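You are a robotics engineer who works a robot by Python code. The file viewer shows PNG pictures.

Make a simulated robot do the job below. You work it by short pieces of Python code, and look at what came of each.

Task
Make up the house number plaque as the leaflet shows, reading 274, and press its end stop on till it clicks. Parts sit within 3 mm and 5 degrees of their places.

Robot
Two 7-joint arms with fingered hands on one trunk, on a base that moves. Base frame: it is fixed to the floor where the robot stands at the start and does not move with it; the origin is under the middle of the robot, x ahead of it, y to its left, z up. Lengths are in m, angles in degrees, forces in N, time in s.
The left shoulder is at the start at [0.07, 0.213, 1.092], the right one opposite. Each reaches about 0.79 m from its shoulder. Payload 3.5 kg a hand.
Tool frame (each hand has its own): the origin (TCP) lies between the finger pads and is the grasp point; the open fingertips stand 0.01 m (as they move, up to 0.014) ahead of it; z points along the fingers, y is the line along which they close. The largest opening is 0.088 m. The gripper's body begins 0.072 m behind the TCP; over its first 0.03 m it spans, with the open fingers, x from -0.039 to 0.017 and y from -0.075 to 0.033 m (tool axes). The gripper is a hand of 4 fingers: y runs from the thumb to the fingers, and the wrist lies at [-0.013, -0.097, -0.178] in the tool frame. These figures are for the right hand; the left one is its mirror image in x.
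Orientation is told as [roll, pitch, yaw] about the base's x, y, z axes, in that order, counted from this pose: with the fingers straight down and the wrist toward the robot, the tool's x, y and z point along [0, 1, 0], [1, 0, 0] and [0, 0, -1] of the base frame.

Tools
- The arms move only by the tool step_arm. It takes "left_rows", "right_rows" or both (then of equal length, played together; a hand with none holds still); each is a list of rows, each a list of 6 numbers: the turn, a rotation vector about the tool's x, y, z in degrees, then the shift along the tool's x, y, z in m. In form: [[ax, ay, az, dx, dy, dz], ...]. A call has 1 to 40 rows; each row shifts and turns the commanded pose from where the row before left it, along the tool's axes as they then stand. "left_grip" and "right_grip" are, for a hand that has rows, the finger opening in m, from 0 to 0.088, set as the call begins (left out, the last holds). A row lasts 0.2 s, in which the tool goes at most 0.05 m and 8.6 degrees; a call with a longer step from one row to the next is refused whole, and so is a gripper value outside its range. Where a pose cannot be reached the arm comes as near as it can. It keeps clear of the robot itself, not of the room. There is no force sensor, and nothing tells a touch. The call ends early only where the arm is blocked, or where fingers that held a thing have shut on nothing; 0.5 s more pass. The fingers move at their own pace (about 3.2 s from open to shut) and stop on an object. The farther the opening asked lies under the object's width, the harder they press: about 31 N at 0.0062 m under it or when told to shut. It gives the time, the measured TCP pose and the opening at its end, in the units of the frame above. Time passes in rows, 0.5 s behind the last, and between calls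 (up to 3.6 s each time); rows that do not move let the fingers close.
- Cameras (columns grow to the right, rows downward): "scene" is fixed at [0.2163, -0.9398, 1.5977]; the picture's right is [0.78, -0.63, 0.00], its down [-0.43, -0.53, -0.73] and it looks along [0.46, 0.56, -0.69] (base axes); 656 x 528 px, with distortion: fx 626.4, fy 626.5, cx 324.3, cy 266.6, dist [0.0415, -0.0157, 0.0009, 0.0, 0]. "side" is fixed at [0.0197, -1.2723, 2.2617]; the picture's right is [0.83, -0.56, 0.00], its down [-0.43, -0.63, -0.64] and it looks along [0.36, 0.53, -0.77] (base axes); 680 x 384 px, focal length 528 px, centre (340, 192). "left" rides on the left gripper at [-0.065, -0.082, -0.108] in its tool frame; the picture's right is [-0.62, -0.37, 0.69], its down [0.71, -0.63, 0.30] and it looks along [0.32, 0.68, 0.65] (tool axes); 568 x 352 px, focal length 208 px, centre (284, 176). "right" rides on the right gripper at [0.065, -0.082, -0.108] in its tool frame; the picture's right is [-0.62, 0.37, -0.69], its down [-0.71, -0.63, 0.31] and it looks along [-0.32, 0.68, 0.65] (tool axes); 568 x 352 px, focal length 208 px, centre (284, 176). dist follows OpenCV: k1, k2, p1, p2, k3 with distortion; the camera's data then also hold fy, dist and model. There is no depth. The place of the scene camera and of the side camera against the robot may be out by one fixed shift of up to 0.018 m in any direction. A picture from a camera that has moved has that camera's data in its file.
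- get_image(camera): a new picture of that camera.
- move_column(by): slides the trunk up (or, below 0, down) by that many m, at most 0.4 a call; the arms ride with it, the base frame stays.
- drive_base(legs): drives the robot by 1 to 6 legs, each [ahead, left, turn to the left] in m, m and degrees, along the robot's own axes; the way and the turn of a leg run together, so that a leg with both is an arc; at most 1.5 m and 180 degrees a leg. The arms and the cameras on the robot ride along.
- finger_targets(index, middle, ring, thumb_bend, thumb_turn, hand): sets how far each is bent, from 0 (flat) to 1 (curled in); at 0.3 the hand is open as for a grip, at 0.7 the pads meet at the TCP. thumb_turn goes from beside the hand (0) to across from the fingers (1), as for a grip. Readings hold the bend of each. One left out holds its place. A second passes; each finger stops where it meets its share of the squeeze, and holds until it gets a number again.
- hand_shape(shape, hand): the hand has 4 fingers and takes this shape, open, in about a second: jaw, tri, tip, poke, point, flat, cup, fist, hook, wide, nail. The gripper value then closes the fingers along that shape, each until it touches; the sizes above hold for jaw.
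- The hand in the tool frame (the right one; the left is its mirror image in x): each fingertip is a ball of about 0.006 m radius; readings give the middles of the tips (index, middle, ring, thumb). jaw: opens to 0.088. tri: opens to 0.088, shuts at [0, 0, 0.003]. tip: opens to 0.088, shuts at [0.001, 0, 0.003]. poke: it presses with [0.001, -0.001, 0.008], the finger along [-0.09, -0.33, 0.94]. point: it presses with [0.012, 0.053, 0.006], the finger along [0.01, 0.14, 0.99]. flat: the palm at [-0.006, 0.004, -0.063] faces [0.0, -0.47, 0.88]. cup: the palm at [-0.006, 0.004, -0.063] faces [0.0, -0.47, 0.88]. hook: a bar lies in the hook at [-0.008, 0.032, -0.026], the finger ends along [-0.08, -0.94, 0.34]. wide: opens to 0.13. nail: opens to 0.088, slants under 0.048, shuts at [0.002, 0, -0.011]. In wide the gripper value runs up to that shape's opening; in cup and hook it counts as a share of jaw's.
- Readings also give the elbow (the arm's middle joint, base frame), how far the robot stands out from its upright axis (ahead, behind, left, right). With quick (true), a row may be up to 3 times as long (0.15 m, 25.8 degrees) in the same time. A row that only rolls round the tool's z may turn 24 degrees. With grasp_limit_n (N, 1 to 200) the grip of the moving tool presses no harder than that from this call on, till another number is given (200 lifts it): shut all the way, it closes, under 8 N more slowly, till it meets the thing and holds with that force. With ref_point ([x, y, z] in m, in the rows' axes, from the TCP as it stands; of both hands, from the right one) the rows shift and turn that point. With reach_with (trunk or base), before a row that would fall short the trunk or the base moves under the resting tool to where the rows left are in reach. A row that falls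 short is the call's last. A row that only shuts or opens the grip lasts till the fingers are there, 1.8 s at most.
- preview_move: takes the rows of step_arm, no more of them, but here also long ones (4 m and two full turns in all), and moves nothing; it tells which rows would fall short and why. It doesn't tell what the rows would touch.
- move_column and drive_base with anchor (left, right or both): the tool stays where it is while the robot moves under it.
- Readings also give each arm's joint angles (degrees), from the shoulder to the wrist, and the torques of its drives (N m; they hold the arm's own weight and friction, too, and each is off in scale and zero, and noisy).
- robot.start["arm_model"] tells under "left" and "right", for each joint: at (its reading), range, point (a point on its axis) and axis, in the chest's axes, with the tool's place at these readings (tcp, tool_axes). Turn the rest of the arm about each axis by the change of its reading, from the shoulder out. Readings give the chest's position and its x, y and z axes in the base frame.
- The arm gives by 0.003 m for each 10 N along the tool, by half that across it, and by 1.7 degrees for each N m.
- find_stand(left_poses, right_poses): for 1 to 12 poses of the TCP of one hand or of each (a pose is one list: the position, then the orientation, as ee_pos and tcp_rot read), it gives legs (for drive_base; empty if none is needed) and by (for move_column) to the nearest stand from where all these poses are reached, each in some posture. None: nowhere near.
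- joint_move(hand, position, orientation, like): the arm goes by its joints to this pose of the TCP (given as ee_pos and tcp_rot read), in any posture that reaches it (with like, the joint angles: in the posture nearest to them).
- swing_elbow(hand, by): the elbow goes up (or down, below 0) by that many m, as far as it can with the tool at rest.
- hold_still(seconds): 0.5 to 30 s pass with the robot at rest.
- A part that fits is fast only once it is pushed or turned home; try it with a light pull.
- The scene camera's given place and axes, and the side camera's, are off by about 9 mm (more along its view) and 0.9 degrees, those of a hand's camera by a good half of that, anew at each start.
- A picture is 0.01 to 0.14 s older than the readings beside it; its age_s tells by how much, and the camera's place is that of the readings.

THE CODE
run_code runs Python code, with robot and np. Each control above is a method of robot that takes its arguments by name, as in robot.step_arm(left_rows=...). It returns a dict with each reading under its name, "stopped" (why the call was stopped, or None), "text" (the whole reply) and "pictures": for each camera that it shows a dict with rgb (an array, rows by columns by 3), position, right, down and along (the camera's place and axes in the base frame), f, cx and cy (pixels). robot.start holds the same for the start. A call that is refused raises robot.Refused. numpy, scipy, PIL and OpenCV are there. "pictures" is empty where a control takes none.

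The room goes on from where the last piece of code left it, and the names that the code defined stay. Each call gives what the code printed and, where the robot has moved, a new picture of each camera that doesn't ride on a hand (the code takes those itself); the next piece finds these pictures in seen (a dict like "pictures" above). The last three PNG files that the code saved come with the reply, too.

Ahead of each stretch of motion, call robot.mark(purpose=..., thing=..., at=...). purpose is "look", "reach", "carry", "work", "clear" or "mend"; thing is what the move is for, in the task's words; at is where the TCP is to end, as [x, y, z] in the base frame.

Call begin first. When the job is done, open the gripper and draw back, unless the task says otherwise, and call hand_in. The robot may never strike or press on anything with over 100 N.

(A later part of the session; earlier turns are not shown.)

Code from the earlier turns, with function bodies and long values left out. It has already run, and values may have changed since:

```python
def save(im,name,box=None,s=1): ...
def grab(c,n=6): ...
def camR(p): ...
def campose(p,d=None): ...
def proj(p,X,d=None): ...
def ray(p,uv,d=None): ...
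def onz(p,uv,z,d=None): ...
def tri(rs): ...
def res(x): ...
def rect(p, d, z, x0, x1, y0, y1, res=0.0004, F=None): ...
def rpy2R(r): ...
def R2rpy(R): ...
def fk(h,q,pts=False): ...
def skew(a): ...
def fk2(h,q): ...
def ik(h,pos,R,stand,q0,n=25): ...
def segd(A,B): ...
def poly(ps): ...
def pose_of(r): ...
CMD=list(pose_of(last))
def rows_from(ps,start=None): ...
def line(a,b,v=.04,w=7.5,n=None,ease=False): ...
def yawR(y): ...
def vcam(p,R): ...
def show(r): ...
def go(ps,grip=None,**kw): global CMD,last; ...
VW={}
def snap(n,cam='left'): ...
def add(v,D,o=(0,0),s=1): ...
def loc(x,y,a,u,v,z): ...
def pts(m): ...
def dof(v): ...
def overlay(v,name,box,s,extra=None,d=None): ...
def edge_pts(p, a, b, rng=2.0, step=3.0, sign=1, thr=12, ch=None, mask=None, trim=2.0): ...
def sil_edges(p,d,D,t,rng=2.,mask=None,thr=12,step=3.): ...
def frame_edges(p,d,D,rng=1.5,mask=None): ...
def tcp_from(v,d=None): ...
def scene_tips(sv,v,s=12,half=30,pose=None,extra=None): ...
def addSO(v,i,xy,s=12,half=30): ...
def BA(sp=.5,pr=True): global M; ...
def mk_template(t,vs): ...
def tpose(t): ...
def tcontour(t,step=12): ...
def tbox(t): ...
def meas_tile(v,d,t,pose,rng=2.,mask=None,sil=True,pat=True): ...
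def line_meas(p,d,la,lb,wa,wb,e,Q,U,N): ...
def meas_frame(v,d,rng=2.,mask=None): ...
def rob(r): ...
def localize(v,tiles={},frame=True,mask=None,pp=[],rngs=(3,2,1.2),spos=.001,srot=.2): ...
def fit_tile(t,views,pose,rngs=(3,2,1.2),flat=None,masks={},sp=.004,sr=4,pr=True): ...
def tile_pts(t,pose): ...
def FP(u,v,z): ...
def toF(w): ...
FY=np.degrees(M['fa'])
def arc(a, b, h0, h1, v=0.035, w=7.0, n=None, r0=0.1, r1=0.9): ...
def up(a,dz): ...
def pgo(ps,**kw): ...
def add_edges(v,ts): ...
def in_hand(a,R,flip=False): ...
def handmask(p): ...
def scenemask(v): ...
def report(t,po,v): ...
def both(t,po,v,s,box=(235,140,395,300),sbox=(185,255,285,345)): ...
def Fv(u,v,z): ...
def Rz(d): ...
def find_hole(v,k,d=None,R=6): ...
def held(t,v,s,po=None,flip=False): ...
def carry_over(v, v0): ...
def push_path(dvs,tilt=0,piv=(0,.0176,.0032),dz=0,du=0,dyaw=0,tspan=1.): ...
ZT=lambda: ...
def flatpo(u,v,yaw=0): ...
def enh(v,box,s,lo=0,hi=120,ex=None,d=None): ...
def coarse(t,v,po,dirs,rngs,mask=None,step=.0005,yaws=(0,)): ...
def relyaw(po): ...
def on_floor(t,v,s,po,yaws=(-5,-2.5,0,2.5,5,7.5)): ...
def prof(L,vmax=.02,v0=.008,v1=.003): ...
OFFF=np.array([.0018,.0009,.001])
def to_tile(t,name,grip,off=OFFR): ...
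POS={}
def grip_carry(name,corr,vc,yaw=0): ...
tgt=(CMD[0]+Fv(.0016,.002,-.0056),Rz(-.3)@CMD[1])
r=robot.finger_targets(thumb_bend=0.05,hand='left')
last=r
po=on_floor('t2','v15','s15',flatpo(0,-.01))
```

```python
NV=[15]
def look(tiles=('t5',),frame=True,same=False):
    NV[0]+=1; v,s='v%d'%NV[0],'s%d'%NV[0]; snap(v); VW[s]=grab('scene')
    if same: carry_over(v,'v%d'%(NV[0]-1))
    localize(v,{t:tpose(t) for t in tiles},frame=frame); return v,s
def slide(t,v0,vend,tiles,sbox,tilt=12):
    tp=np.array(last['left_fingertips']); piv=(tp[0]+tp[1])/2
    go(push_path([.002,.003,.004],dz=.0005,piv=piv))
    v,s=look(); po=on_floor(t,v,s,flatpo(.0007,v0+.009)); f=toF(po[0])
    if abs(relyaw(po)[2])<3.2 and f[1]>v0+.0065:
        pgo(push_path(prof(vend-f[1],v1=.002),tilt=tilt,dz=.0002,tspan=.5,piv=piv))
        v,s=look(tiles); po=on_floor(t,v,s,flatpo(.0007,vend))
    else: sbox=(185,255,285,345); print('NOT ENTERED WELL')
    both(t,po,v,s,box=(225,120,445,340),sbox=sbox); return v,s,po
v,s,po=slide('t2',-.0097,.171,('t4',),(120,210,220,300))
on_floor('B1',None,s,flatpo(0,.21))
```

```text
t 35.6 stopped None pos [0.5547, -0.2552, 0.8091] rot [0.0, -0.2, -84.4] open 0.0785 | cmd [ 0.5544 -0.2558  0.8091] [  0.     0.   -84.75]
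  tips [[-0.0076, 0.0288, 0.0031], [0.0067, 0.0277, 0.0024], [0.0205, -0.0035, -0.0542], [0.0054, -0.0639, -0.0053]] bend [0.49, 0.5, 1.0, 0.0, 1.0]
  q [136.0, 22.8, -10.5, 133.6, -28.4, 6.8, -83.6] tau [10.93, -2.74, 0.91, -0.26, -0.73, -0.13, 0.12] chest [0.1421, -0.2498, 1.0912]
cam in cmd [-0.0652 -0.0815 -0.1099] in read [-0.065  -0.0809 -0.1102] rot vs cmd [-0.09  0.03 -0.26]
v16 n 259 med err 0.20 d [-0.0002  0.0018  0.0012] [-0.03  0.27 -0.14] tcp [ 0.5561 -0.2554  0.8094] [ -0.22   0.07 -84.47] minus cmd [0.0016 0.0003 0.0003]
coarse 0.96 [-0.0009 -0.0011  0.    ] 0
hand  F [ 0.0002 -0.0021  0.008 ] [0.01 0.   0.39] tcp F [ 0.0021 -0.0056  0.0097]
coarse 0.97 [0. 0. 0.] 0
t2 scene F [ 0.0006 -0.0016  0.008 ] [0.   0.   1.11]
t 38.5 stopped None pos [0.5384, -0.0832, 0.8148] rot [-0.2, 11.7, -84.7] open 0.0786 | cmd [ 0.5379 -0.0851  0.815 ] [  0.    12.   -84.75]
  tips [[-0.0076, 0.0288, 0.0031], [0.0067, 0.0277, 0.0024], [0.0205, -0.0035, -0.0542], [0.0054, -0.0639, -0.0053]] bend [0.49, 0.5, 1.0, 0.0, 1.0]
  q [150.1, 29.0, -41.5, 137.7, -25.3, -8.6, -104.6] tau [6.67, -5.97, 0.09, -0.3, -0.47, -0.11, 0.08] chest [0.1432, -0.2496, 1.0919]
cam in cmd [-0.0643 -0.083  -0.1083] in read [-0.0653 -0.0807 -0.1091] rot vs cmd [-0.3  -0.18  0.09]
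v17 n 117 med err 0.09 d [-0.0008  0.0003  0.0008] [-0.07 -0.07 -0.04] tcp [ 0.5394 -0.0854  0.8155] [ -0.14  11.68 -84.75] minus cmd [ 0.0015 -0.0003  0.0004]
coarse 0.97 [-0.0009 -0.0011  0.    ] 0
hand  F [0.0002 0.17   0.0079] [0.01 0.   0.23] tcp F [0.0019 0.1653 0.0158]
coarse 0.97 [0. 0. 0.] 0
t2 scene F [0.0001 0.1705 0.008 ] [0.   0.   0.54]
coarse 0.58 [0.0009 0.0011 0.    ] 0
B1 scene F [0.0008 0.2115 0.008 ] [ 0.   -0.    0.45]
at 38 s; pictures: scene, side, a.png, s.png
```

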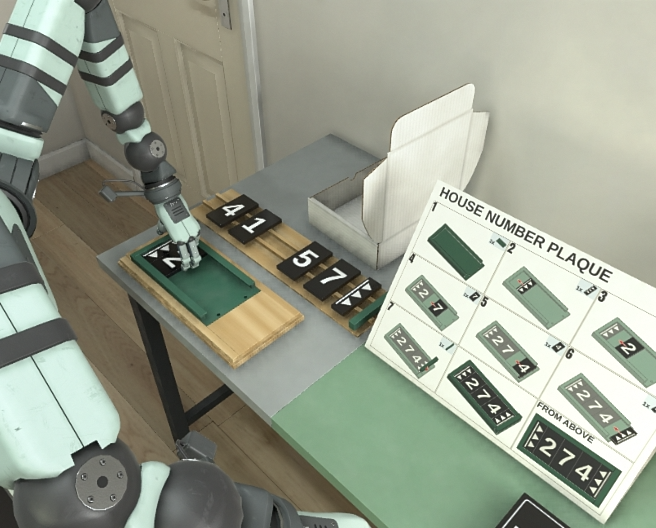

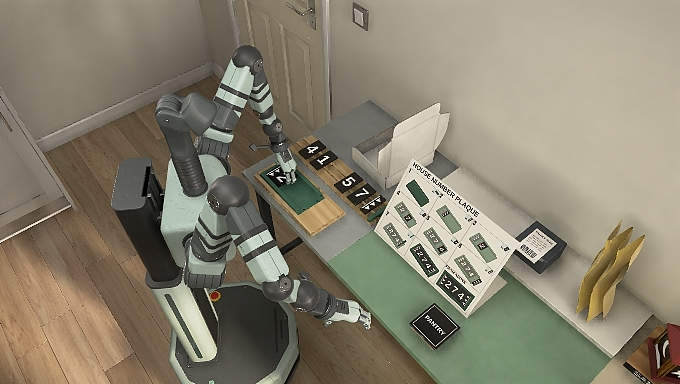

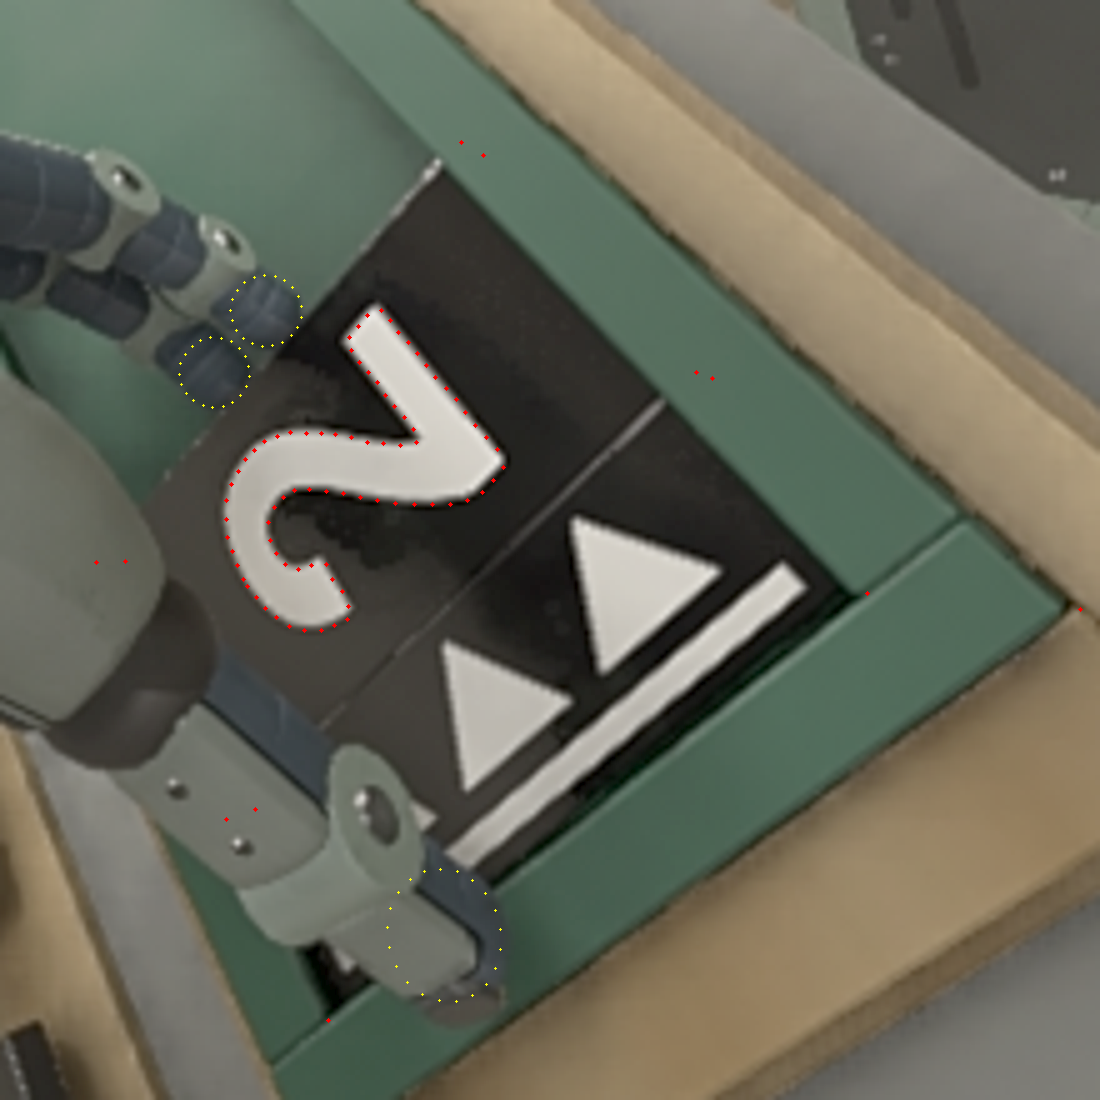

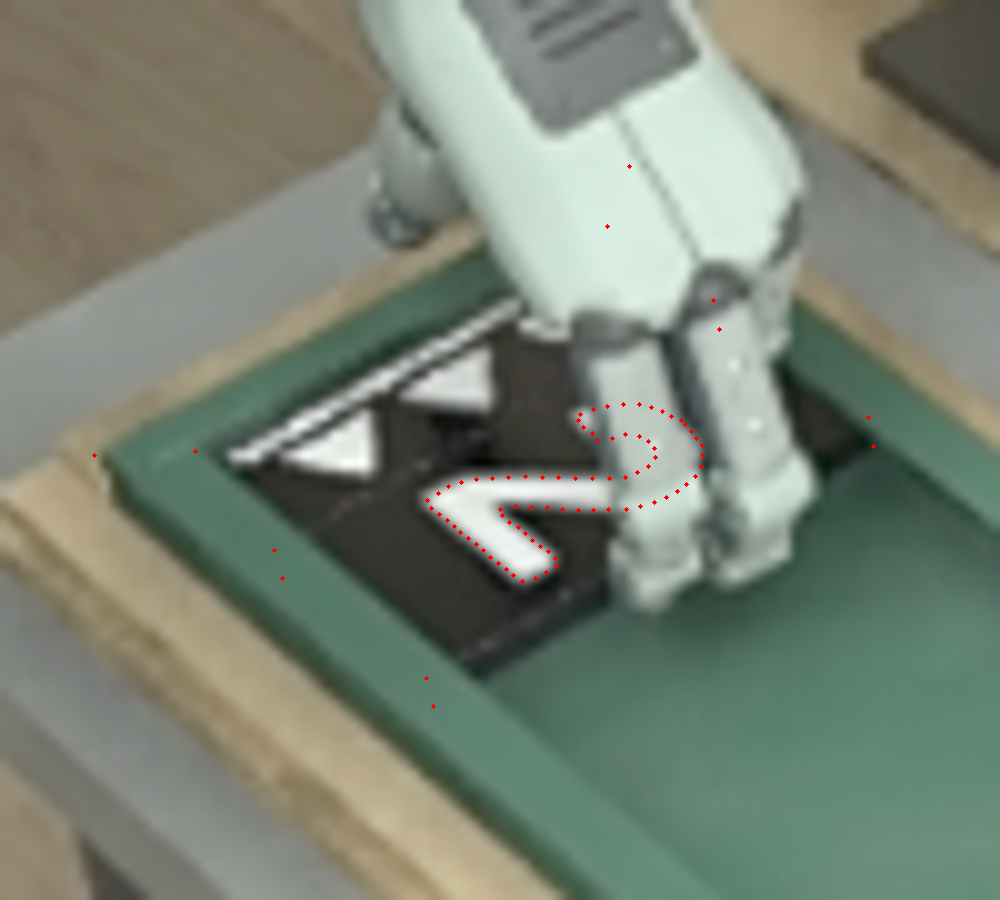

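```python
OFFR=np.array([.0006,.0012,.0012])
to_tile('t7','tile 7',.059,OFFR)
v,s=look(('t7','B2'),frame=False); a,R=tcp_from(v)
print('tile in tool',R.T@(tpose('t7')[0]-a))
overlay(v,'a.png',(220,70,420,300),5,tile_pts('t7',tpose('t7')))
POS['B1']=on_floor('B1',None,s,flatpo(0,.21)); POS['t2']=on_floor('t2',None,s,flatpo(0,.17))
save(enh(v,(215,85,315,175),12,0,200),'b.png')
```

```text
t 42.0 stopped None pos [0.7291, -0.3032, 0.8038] rot [0.0, 0.2, -84.4] open 0.059 | cmd [ 0.7286 -0.3044  0.8033] [  0.     0.   -84.61]
  tips [[-0.0071, 0.0353, 0.0034], [0.0072, 0.0364, 0.0032], [0.0212, -0.0061, -0.0452], [0.0004, -0.0356, 0.0034]] bend [0.43, 0.43, 0.95, 0.43, 0.99]
  q [120.6, 21.0, -1.3, 88.4, -28.0, -18.8, -65.2] tau [15.68, -2.26, 1.47, -3.41, -0.79, 0.03, 0.06] chest [0.1442, -0.2494, 1.0919]
cam in cmd [-0.0633 -0.0829 -0.1086] in read [-0.0636 -0.0824 -0.1078] rot vs cmd [ 0.07 -0.04 -0.24]
v18 n 291 med err 0.31 d [ 0.0004 -0.0017 -0.0007] [-0.23  0.16 -0.01] tcp [ 0.7289 -0.3029  0.804 ] [ -0.06   0.33 -84.25] minus cmd [0.0003 0.0016 0.0006]
tile in tool [0.0002 0.0004 0.0014]
coarse 0.95 [0.0008 0.0021 0.    ] 0
B1 scene F [0.0009 0.2118 0.008 ] [ 0.   -0.    0.56]
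coarse 0.99 [-0.0002  0.002   0.    ] 0
t2 scene F [-0.0001  0.171   0.008 ] [0.   0.01 0.86]
at 42 s; pictures: scene, side, a.png, b.png
```

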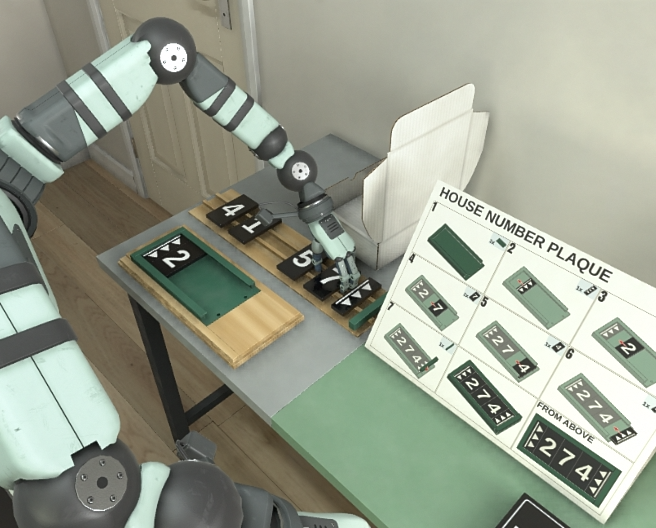

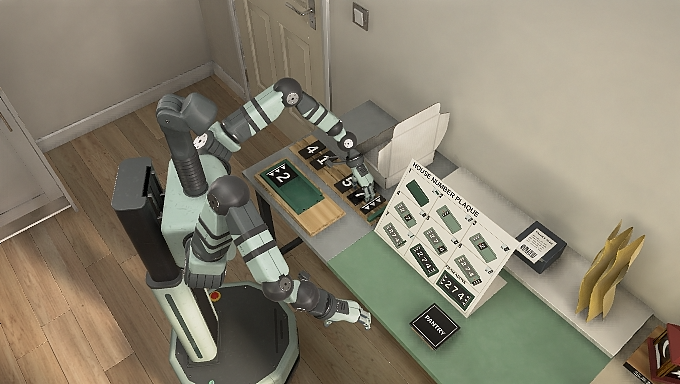

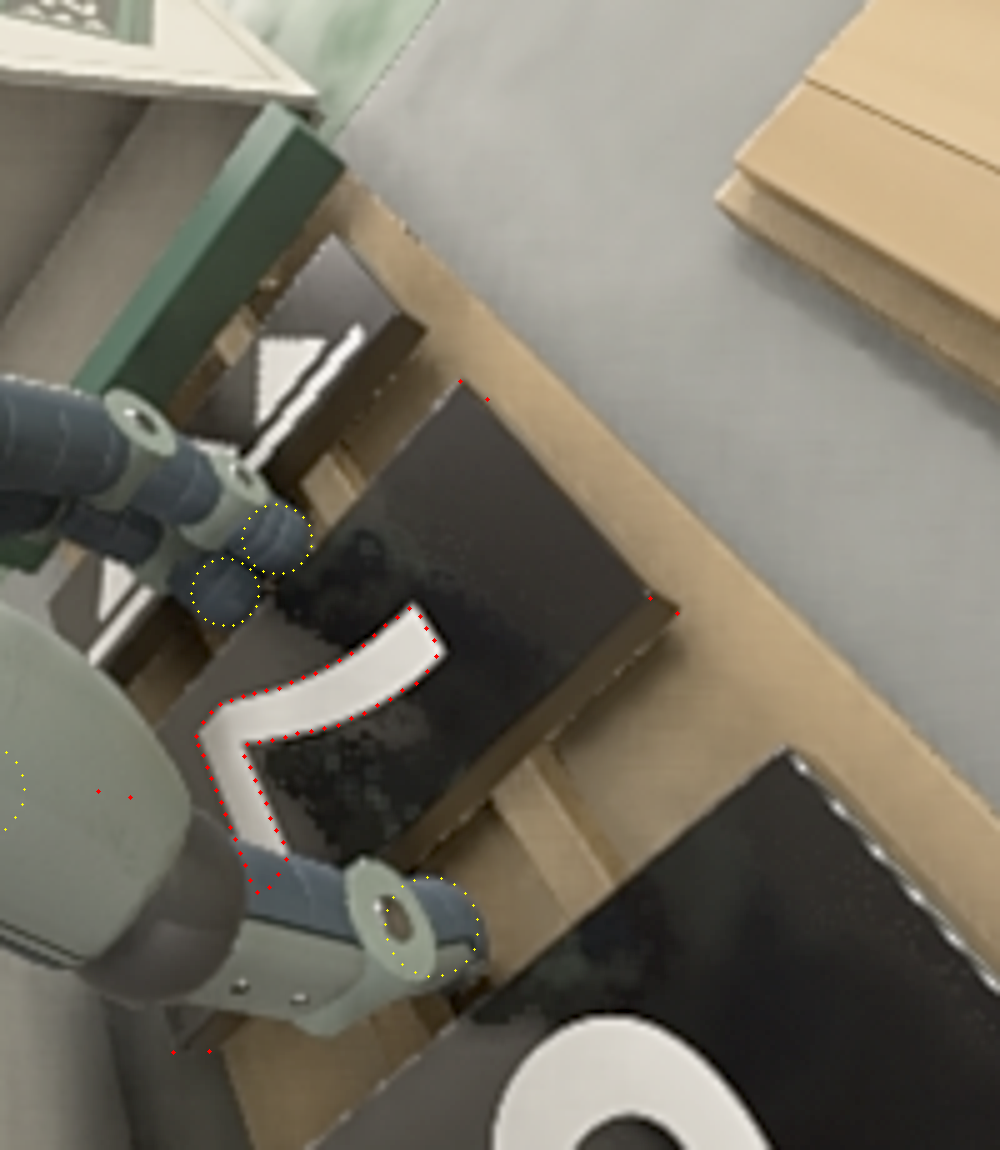

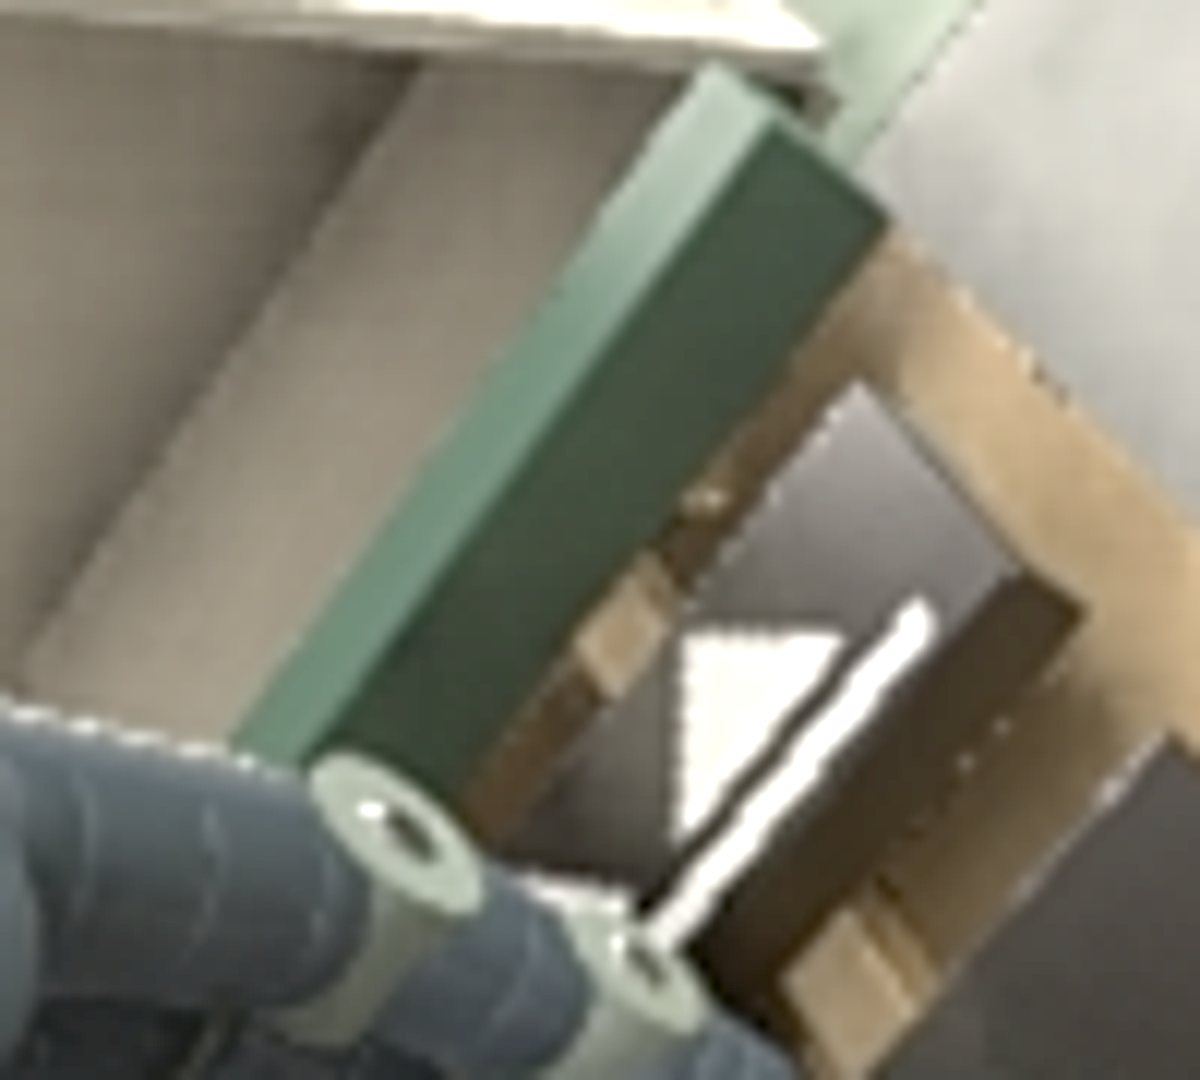

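```python
OFFF=np.array([.0005,.0007,.001])
grip_carry('tile 7',np.array([.0001,0,.0004]),-.016,yaw=-.2)
v,s=look()
po=held('t7',v,s); both('t7',po,v,s,box=(225,130,425,330))
```

```text
t 43.7 stopped None pos [0.7292, -0.3028, 0.8038] rot [0.0, 0.2, -84.4] open 0.0447 | cmd [ 0.7287 -0.3044  0.8037] [  0.     0.   -84.61]
  tips [[-0.008, 0.0279, 0.0034], [0.0079, 0.0276, 0.0026], [0.0205, -0.0056, -0.0517], [0.0002, -0.03, 0.0025]] bend [0.5, 0.5, 1.0, 0.49, 1.0]
  q [120.6, 21.0, -1.3, 88.3, -28.0, -18.9, -65.2] tau [15.72, -2.5, 1.44, -3.4, -0.79, 0.09, 0.08] chest [0.1442, -0.2494, 1.0919]
t 46.4 stopped None pos [0.5554, -0.2639, 0.8135] rot [-0.2, -0.2, -84.8] open 0.0447 | cmd [ 0.5552 -0.2667  0.8142] [  0.     0.   -84.65]
  tips [[-0.008, 0.0279, 0.0034], [0.0076, 0.0274, 0.0033], [0.0211, -0.0026, -0.0544], [-0.001, -0.0291, 0.0026]] bend [0.5, 0.5, 1.0, 0.49, 0.99]
  q [136.5, 22.1, -8.6, 133.2, -27.2, 6.5, -81.6] tau [11.43, -2.27, 1.54, -0.3, -1.05, -0.1, 0.1] chest [0.1439, -0.2493, 1.0924]
cam in cmd [-0.0631 -0.0849 -0.1088] in read [-0.0641 -0.0816 -0.1096] rot vs cmd [-0.19 -0.2   0.11]
v19 n 216 med err 0.29 d [-0.0005 -0.0001  0.0007] [ 0.15  0.18 -0.09] tcp [ 0.5563 -0.265   0.8147] [ -0.43  -0.19 -84.86] minus cmd [0.0011 0.0017 0.0005]
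t7 n {'v19': 149} med err 0.26 sd [0.0002 0.0003 0.0004] [0.48 0.47 0.4 ] pos [ 0.5566 -0.2641  0.8118] rpy [-0.66  0.4   5.97]
in tool [ 0.0003 -0.0009  0.0029] F [ 0.0017 -0.0142  0.0121] rel rpy [-0.66  0.4   0.43] tcp F [ 0.0014 -0.0151  0.015 ]
   t7NLb [-0.048   0.0099  0.005 ]
   t7NRb [-0.0476 -0.0393  0.0056]
   t7FLb [0.051  0.0106 0.0043]
   t7FRb [ 0.0514 -0.0385  0.0049]
coarse 0.96 [-0.0019  0.0021  0.0028] 0
t7 n {'v19': 132, 's19': 60} med err 0.27 sd [0.0002 0.0002 0.0002] [0.43 0.27 0.29] pos [ 0.5553 -0.2626  0.8136] rpy [-0.07  1.07  5.76]
in tool [-0.0008 -0.0025  0.0011] F [ 0.0006 -0.0126  0.0139] rel rpy [-0.07  1.07  0.22] tcp F [ 0.0014 -0.0151  0.015 ]
   t7NLb [-0.0491  0.0118  0.0076]
   t7NRb [-0.0489 -0.0374  0.0077]
   t7FLb [0.0499 0.0121 0.0058]
   t7FRb [ 0.0501 -0.037   0.0059]
at 46 s; pictures: scene, side, a.png, s.png
```

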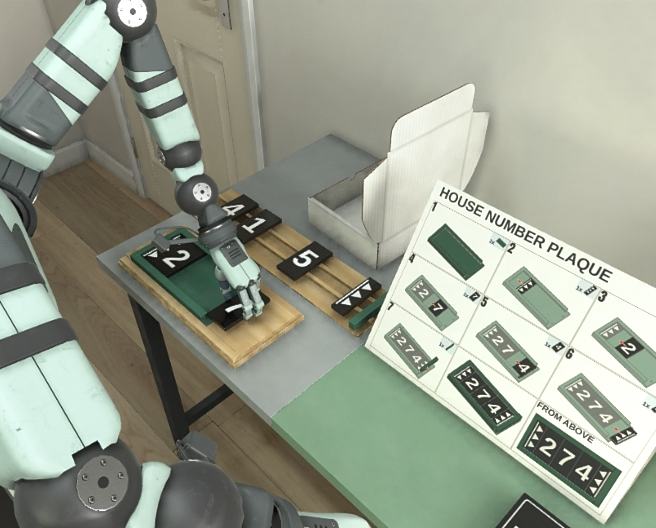

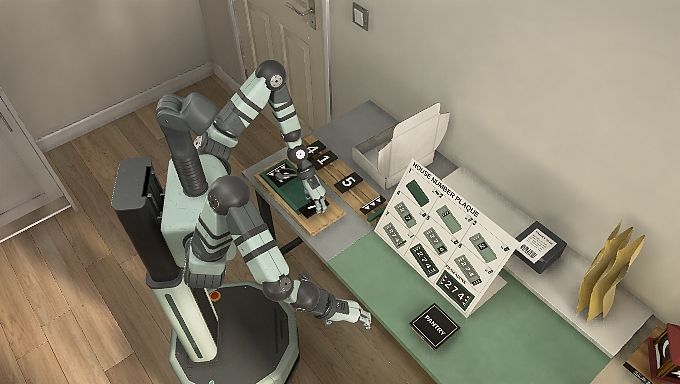

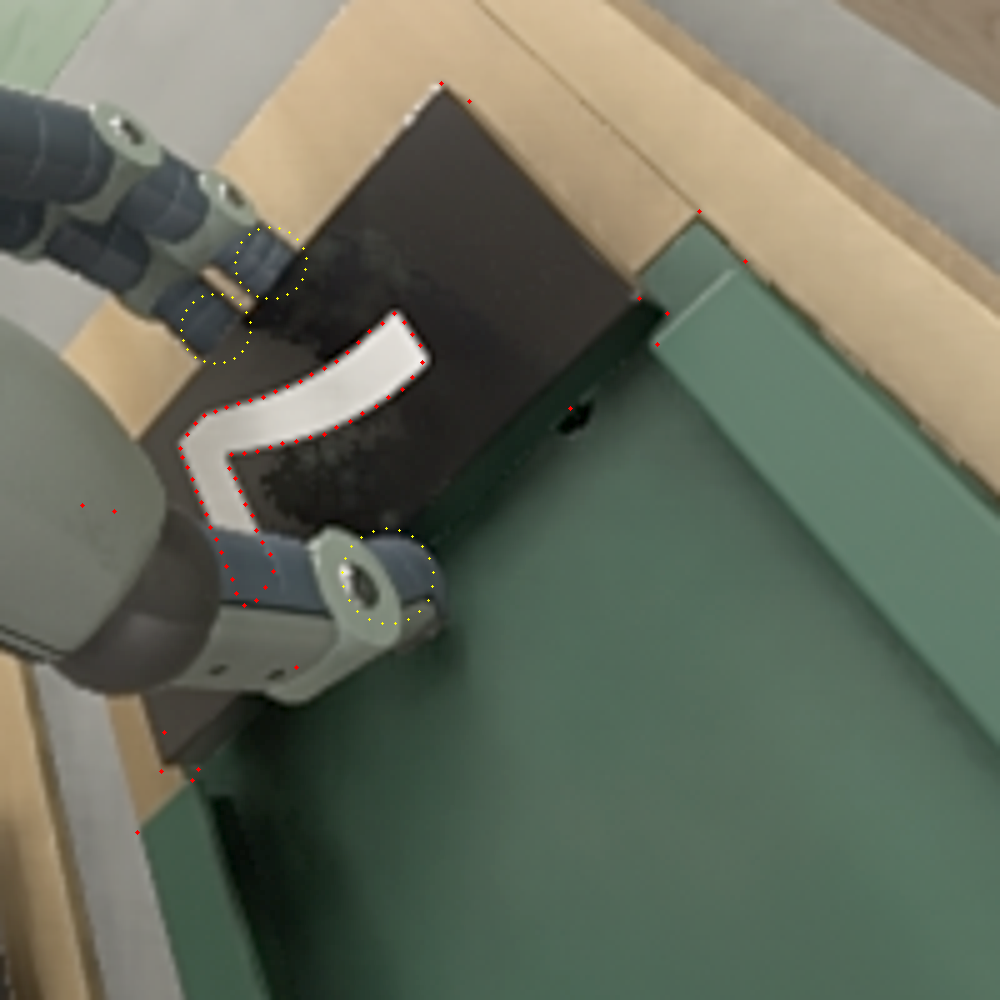

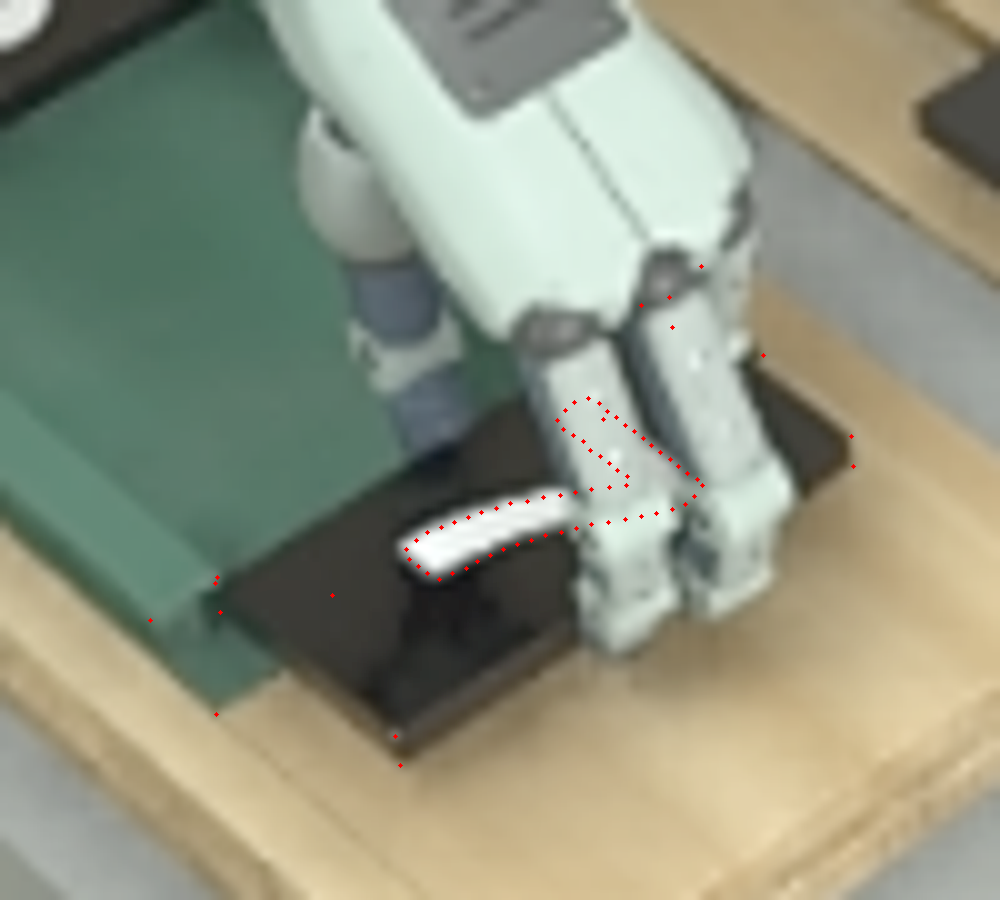

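```python
def set_release(t,name,corr,dyaw,vend):
    go(line(CMD,(CMD[0]+Fv(*corr),Rz(dyaw)@CMD[1]),n=2,ease=True))
    robot.mark(purpose='work',thing=name,at=[float(x) for x in FP(0,vend-.005,.015)])
    global last
    last=robot.finger_targets(thumb_bend=0.05,hand='left'); show(last)
    v,s=look(); po=on_floor(t,v,s,flatpo(0,-.01)); both(t,po,v,s,box=(225,130,425,330)); return po
po=set_release('t7','tile 7',(-.0002,-.0005,-.0053),0,.1212); f=toF(po[0])
if abs(f[0]-.0005)<.0007 and abs(relyaw(po)[2])<2:
    v,s,po=slide('t7',f[1],.1213,('t1',),(135,220,235,310),tilt=10)
```

```text
t 47.1 stopped None pos [0.5547, -0.2654, 0.809] rot [-0.3, -0.2, -84.8] open 0.0447 | cmd [ 0.555  -0.2672  0.8089] [  0.     0.   -84.65]
  tips [[-0.008, 0.0279, 0.0034], [0.0076, 0.0274, 0.0033], [0.0211, -0.0026, -0.0544], [-0.0003, -0.0302, 0.0033]] bend [0.5, 0.5, 1.0, 0.49, 1.0]
  q [135.2, 22.1, -8.1, 132.6, -27.3, 7.0, -81.8] tau [10.69, -1.96, 1.72, -0.74, -1.09, 0.04, 0.02] chest [0.1438, -0.2493, 1.0924]
t 48.4 stopped None pos [0.5548, -0.2654, 0.8089] rot [-0.2, -0.2, -84.8] open 0.0693 | cmd [ 0.555  -0.2672  0.8089] [  0.     0.   -84.65]
  tips [[-0.008, 0.0279, 0.0034], [0.0076, 0.0274, 0.0033], [0.0211, -0.0026, -0.0544], [0.0034, -0.0558, -0.001]] bend [0.5, 0.5, 1.0, 0.33, 1.0]
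  q [135.1, 22.2, -8.1, 132.6, -27.4, 7.0, -81.9] tau [10.64, -2.27, 1.32, -0.45, -0.89, -0.04, 0.04] chest [0.1433, -0.2492, 1.0915]
cam in cmd [-0.0632 -0.0837 -0.1088] in read [-0.0637 -0.0814 -0.1089] rot vs cmd [-0.34 -0.29  0.11]
v20 n 204 med err 0.21 d [-0.0006  0.0006  0.0005] [ 0.05  0.17 -0.04] tcp [ 0.5566 -0.2662  0.8095] [ -0.44  -0.26 -84.83] minus cmd [0.0016 0.001  0.0006]
coarse 0.96 [ 0.0011 -0.0009  0.    ] 0
hand  F [ 0.0015 -0.0117  0.0079] [ 0.    0.   -0.57] tcp F [ 0.0016 -0.0163  0.0098]
coarse 0.98 [0.001  0.0001 0.    ] 0
t7 scene F [ 0.0012 -0.0109  0.008 ] [ 0.   -0.    0.59]
at 48 s; pictures: scene, side, a.png, s.png
```

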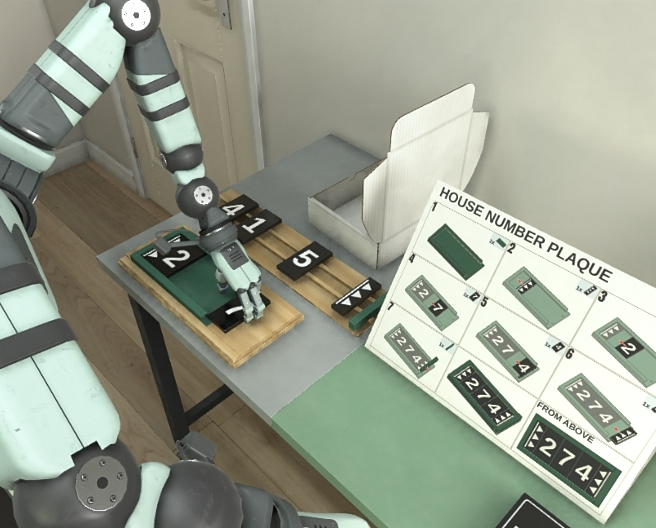

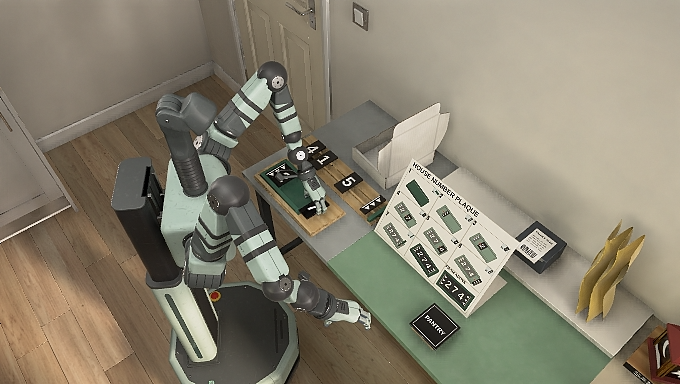

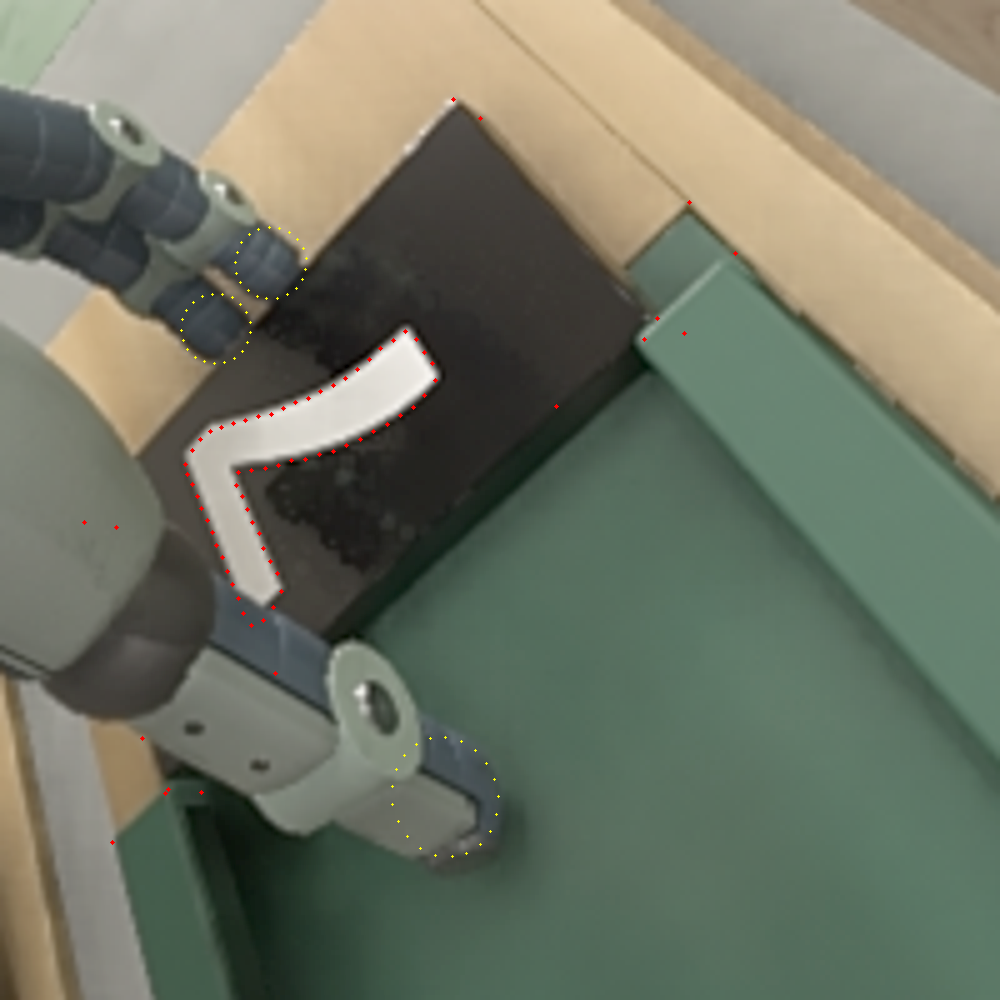

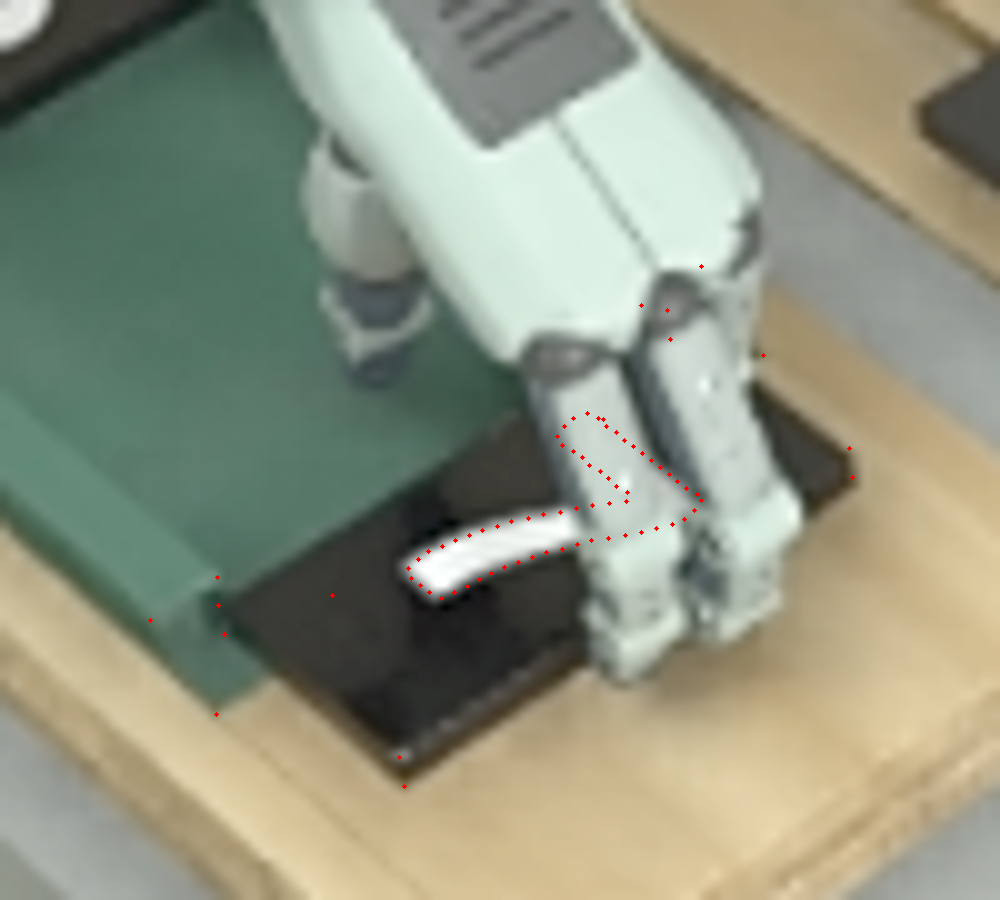

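```python
def slide(t,v0,vend,tiles,sbox,tilt=12,du=0):
    tp=np.array(last['left_fingertips']); piv=(tp[0]+tp[1])/2
    go(push_path([.002,.003,.004],dz=.0005,piv=piv,du=du,tspan=.5))
    v,s=look(); po=on_floor(t,v,s,flatpo(.0007,v0+.009)); f=toF(po[0])
    if abs(relyaw(po)[2])<3.2 and f[1]>v0+.0065:
        pgo(push_path(prof(vend-f[1],v1=.002),tilt=tilt,dz=.0002,tspan=.5,piv=piv))
        v,s=look(tiles); po=on_floor(t,v,s,flatpo(.0007,vend))
    else: sbox=(185,255,285,345); print('NOT ENTERED WELL')
    both(t,po,v,s,box=(225,120,445,340),sbox=sbox); return v,s,po
v,s,po=slide('t7',-.0112,.1215,('t1',),(135,220,235,310),tilt=10,du=-.0008)
```

```text
t 49.5 stopped None pos [0.553, -0.2563, 0.8096] rot [-0.2, -0.2, -84.8] open 0.077 | cmd [ 0.5534 -0.2583  0.8094] [  0.     0.   -84.65]
  tips [[-0.008, 0.0279, 0.0034], [0.0079, 0.0283, 0.0037], [0.0211, -0.0026, -0.0544], [0.0049, -0.0636, -0.0058]] bend [0.5, 0.5, 1.0, 0.0, 1.0]
  q [135.8, 23.3, -9.7, 133.4, -27.8, 6.6, -83.7] tau [10.72, -3.31, 1.16, -0.6, -0.66, 0.0, 0.09] chest [0.1432, -0.2493, 1.0915]
cam in cmd [-0.0633 -0.0826 -0.1089] in read [-0.0637 -0.08   -0.1088] rot vs cmd [-0.31 -0.21  0.17]
v21 n 259 med err 0.26 d [-0.0003  0.0009  0.0002] [ 0.03  0.24 -0.11] tcp [ 0.5548 -0.2578  0.8098] [ -0.45  -0.19 -84.85] minus cmd [0.0014 0.0005 0.0004]
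coarse 0.96 [-0.0008 -0.0021  0.    ] -5
hand  F [-0.0003 -0.0039  0.008 ] [ 0.01  0.   -3.88] tcp F [ 0.0006 -0.0078  0.0101]
coarse 0.96 [-0.001  -0.0001  0.    ] -2.5
t7 scene F [-0.0003 -0.0031  0.008 ] [-0.   -0.   -2.28]
t 52.0 stopped None pos [0.5411, -0.1346, 0.8141] rot [-0.1, 9.7, -84.8] open 0.0731 | cmd [ 0.5414 -0.1353  0.8143] [  0.    10.   -84.65]
  tips [[-0.0075, 0.0273, 0.002], [0.008, 0.0279, 0.0033], [0.0211, -0.0026, -0.0544], [0.0037, -0.0598, -0.0035]] bend [0.5, 0.5, 1.0, 0.19, 0.99]
  q [147.0, 27.2, -31.1, 138.5, -24.4, -3.4, -97.1] tau [8.51, -5.68, 0.06, -0.32, -0.61, -0.22, 0.05] chest [0.1432, -0.249, 1.0915]
cam in cmd [-0.0636 -0.0844 -0.1086] in read [-0.0637 -0.0829 -0.1093] rot vs cmd [-0.35 -0.14 -0.12]
v22 n 198 med err 0.19 d [-0.0007  0.0001  0.0011] [ 0.18  0.04 -0.1 ] tcp [ 0.5431 -0.1346  0.8151] [ -0.29   9.54 -84.6 ] minus cmd [0.0017 0.0007 0.0008]
coarse 0.97 [-0.001  -0.0001  0.    ] 0
hand  F [0.0001 0.1213 0.008 ] [0.01 0.01 0.21] tcp F [0.0009 0.1159 0.0154]
coarse 0.96 [0. 0. 0.] 0
t7 scene F [-0.0001  0.1213  0.008 ] [ 0.    0.   -0.27]
at 52 s; pictures: scene, side, a.png, s.png
```

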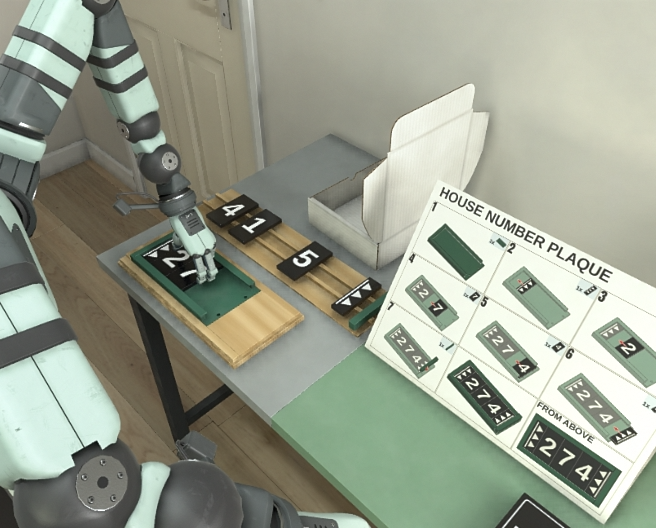

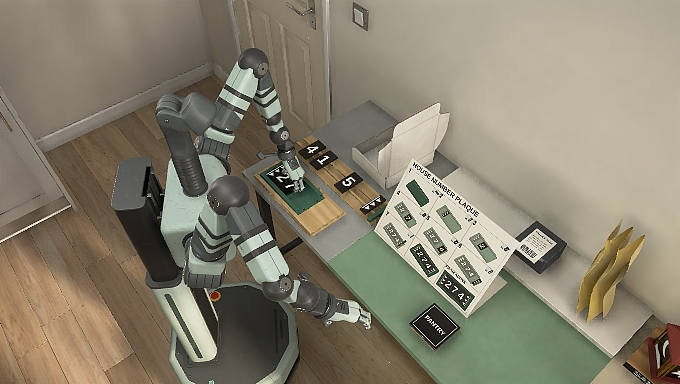

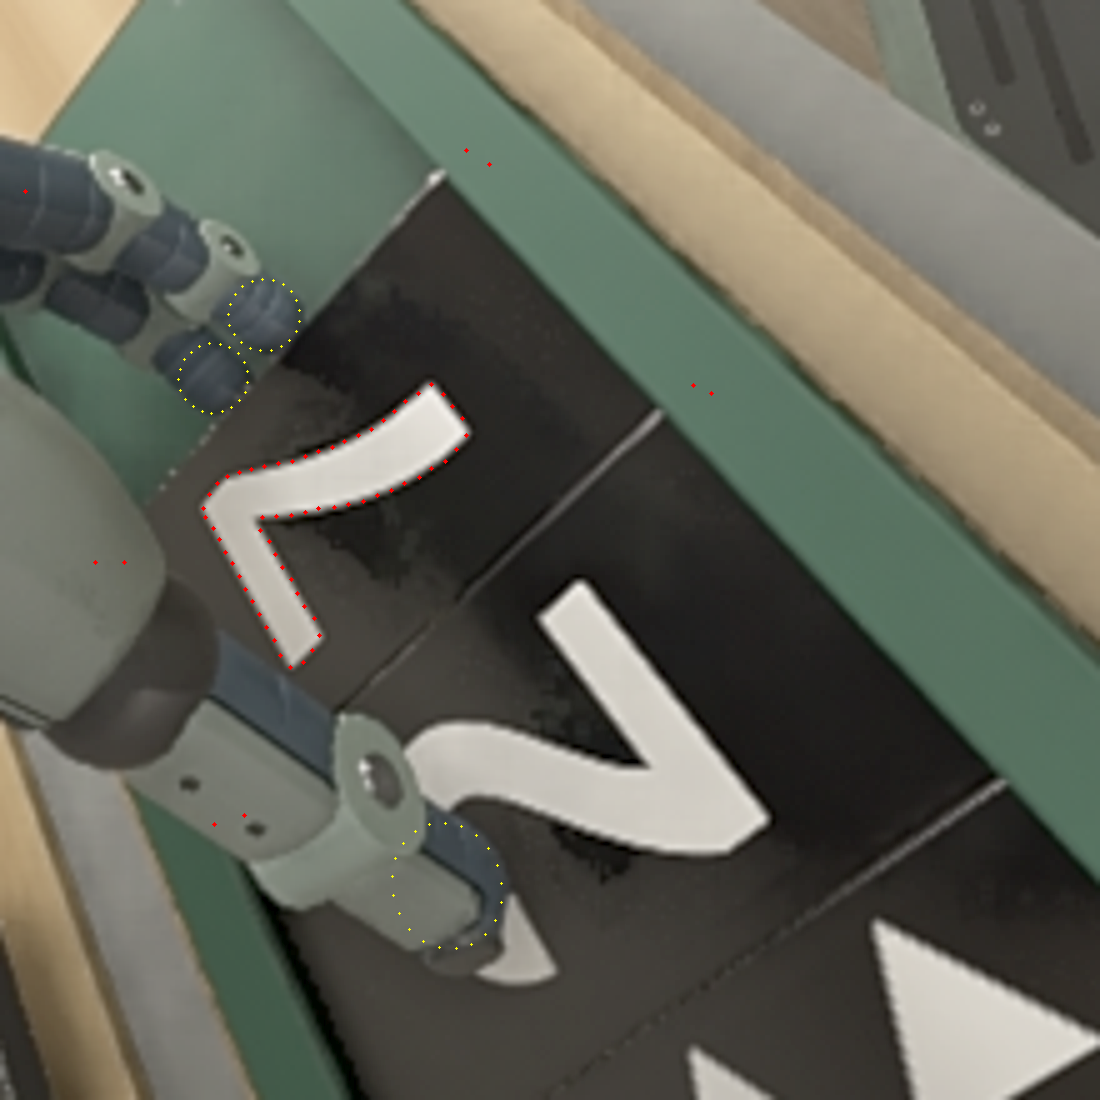

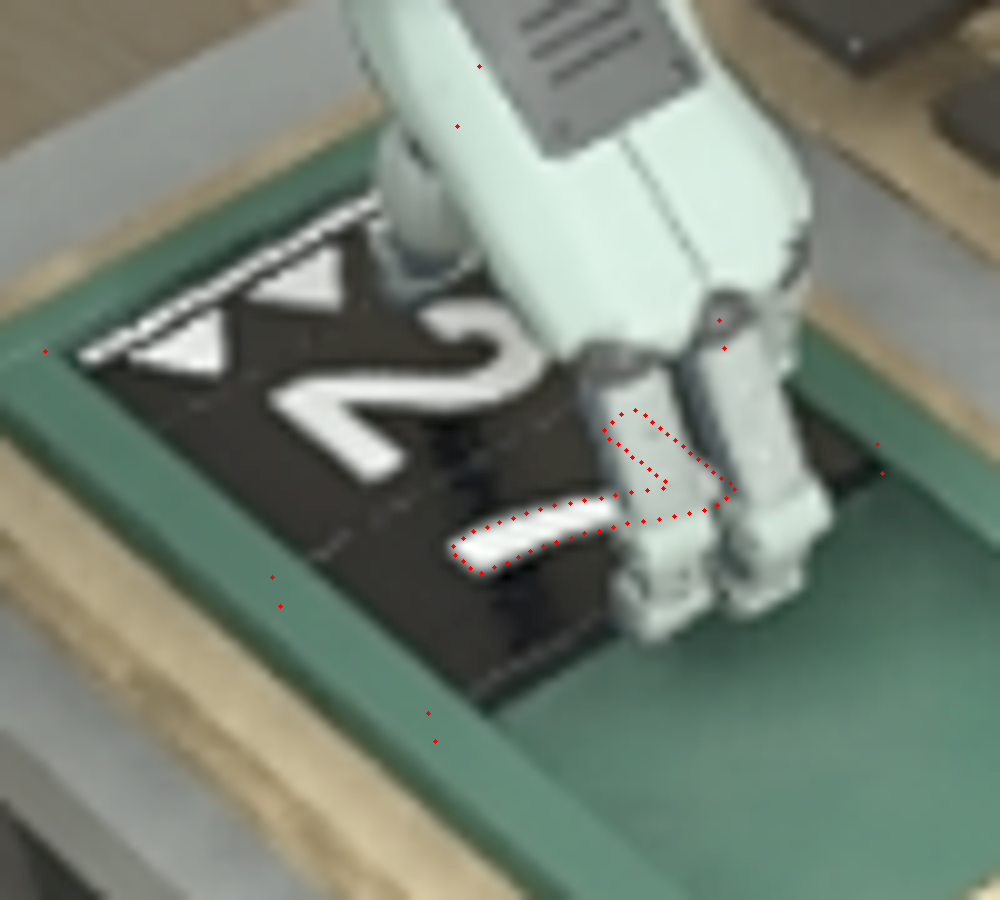

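```python
to_tile('t4','tile 4',.059,np.array([.0003,.002,.0006]))
v,s=look(('t4','t1'),frame=False); a,R=tcp_from(v)
it=R.T@(tpose('t4')[0]-a); print('tile in tool',it)
overlay(v,'a.png',(220,70,420,300),5,tile_pts('t4',tpose('t4')))
for t,vv in (('B1',.211),('t2',.171),('t7',.121)): POS[t]=on_floor(t,None,s,flatpo(0,vv))
```

```text
t 54.8 stopped None pos [0.6999, -0.0134, 0.804] rot [-0.1, -0.3, -84.7] open 0.059 | cmd [ 0.7006 -0.0157  0.8039] [  0.     0.   -84.57]
  tips [[-0.0067, 0.0346, 0.0033], [0.0067, 0.0348, 0.0032], [0.0207, -0.0068, -0.0456], [-0.0002, -0.0359, 0.0032]] bend [0.44, 0.44, 0.95, 0.43, 0.99]
  q [139.9, 52.1, -32.3, 89.6, -32.5, -40.8, -95.4] tau [8.02, -9.84, 1.43, -2.85, -0.84, -0.04, 0.02] chest [0.1428, -0.2483, 1.0915]
cam in cmd [-0.0643 -0.0848 -0.1078] in read [-0.0642 -0.0818 -0.108 ] rot vs cmd [-0.4  -0.05  0.02]
v23 n 322 med err 0.29 d [ 0.0001 -0.0016  0.0003] [-0.49  0.04 -0.29] tcp [ 0.7006 -0.0137  0.804 ] [ -0.1   -0.16 -84.08] minus cmd [0.     0.0019 0.    ]
tile in tool [ 0.0003 -0.      0.0014]
coarse 0.95 [0.0009 0.0011 0.    ] 0
B1 scene F [0.0009 0.2119 0.008 ] [ 0.   -0.    0.52]
coarse 0.99 [-0.0001  0.001   0.    ] 0
t2 scene F [-0.0001  0.1719  0.008 ] [-0.    0.01  1.24]
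coarse 0.99 [-0.0001  0.001   0.    ] 0
t7 scene F [-0.0001  0.1212  0.008 ] [0.   0.   0.07]
at 55 s; pictures: scene, side, a.png
```

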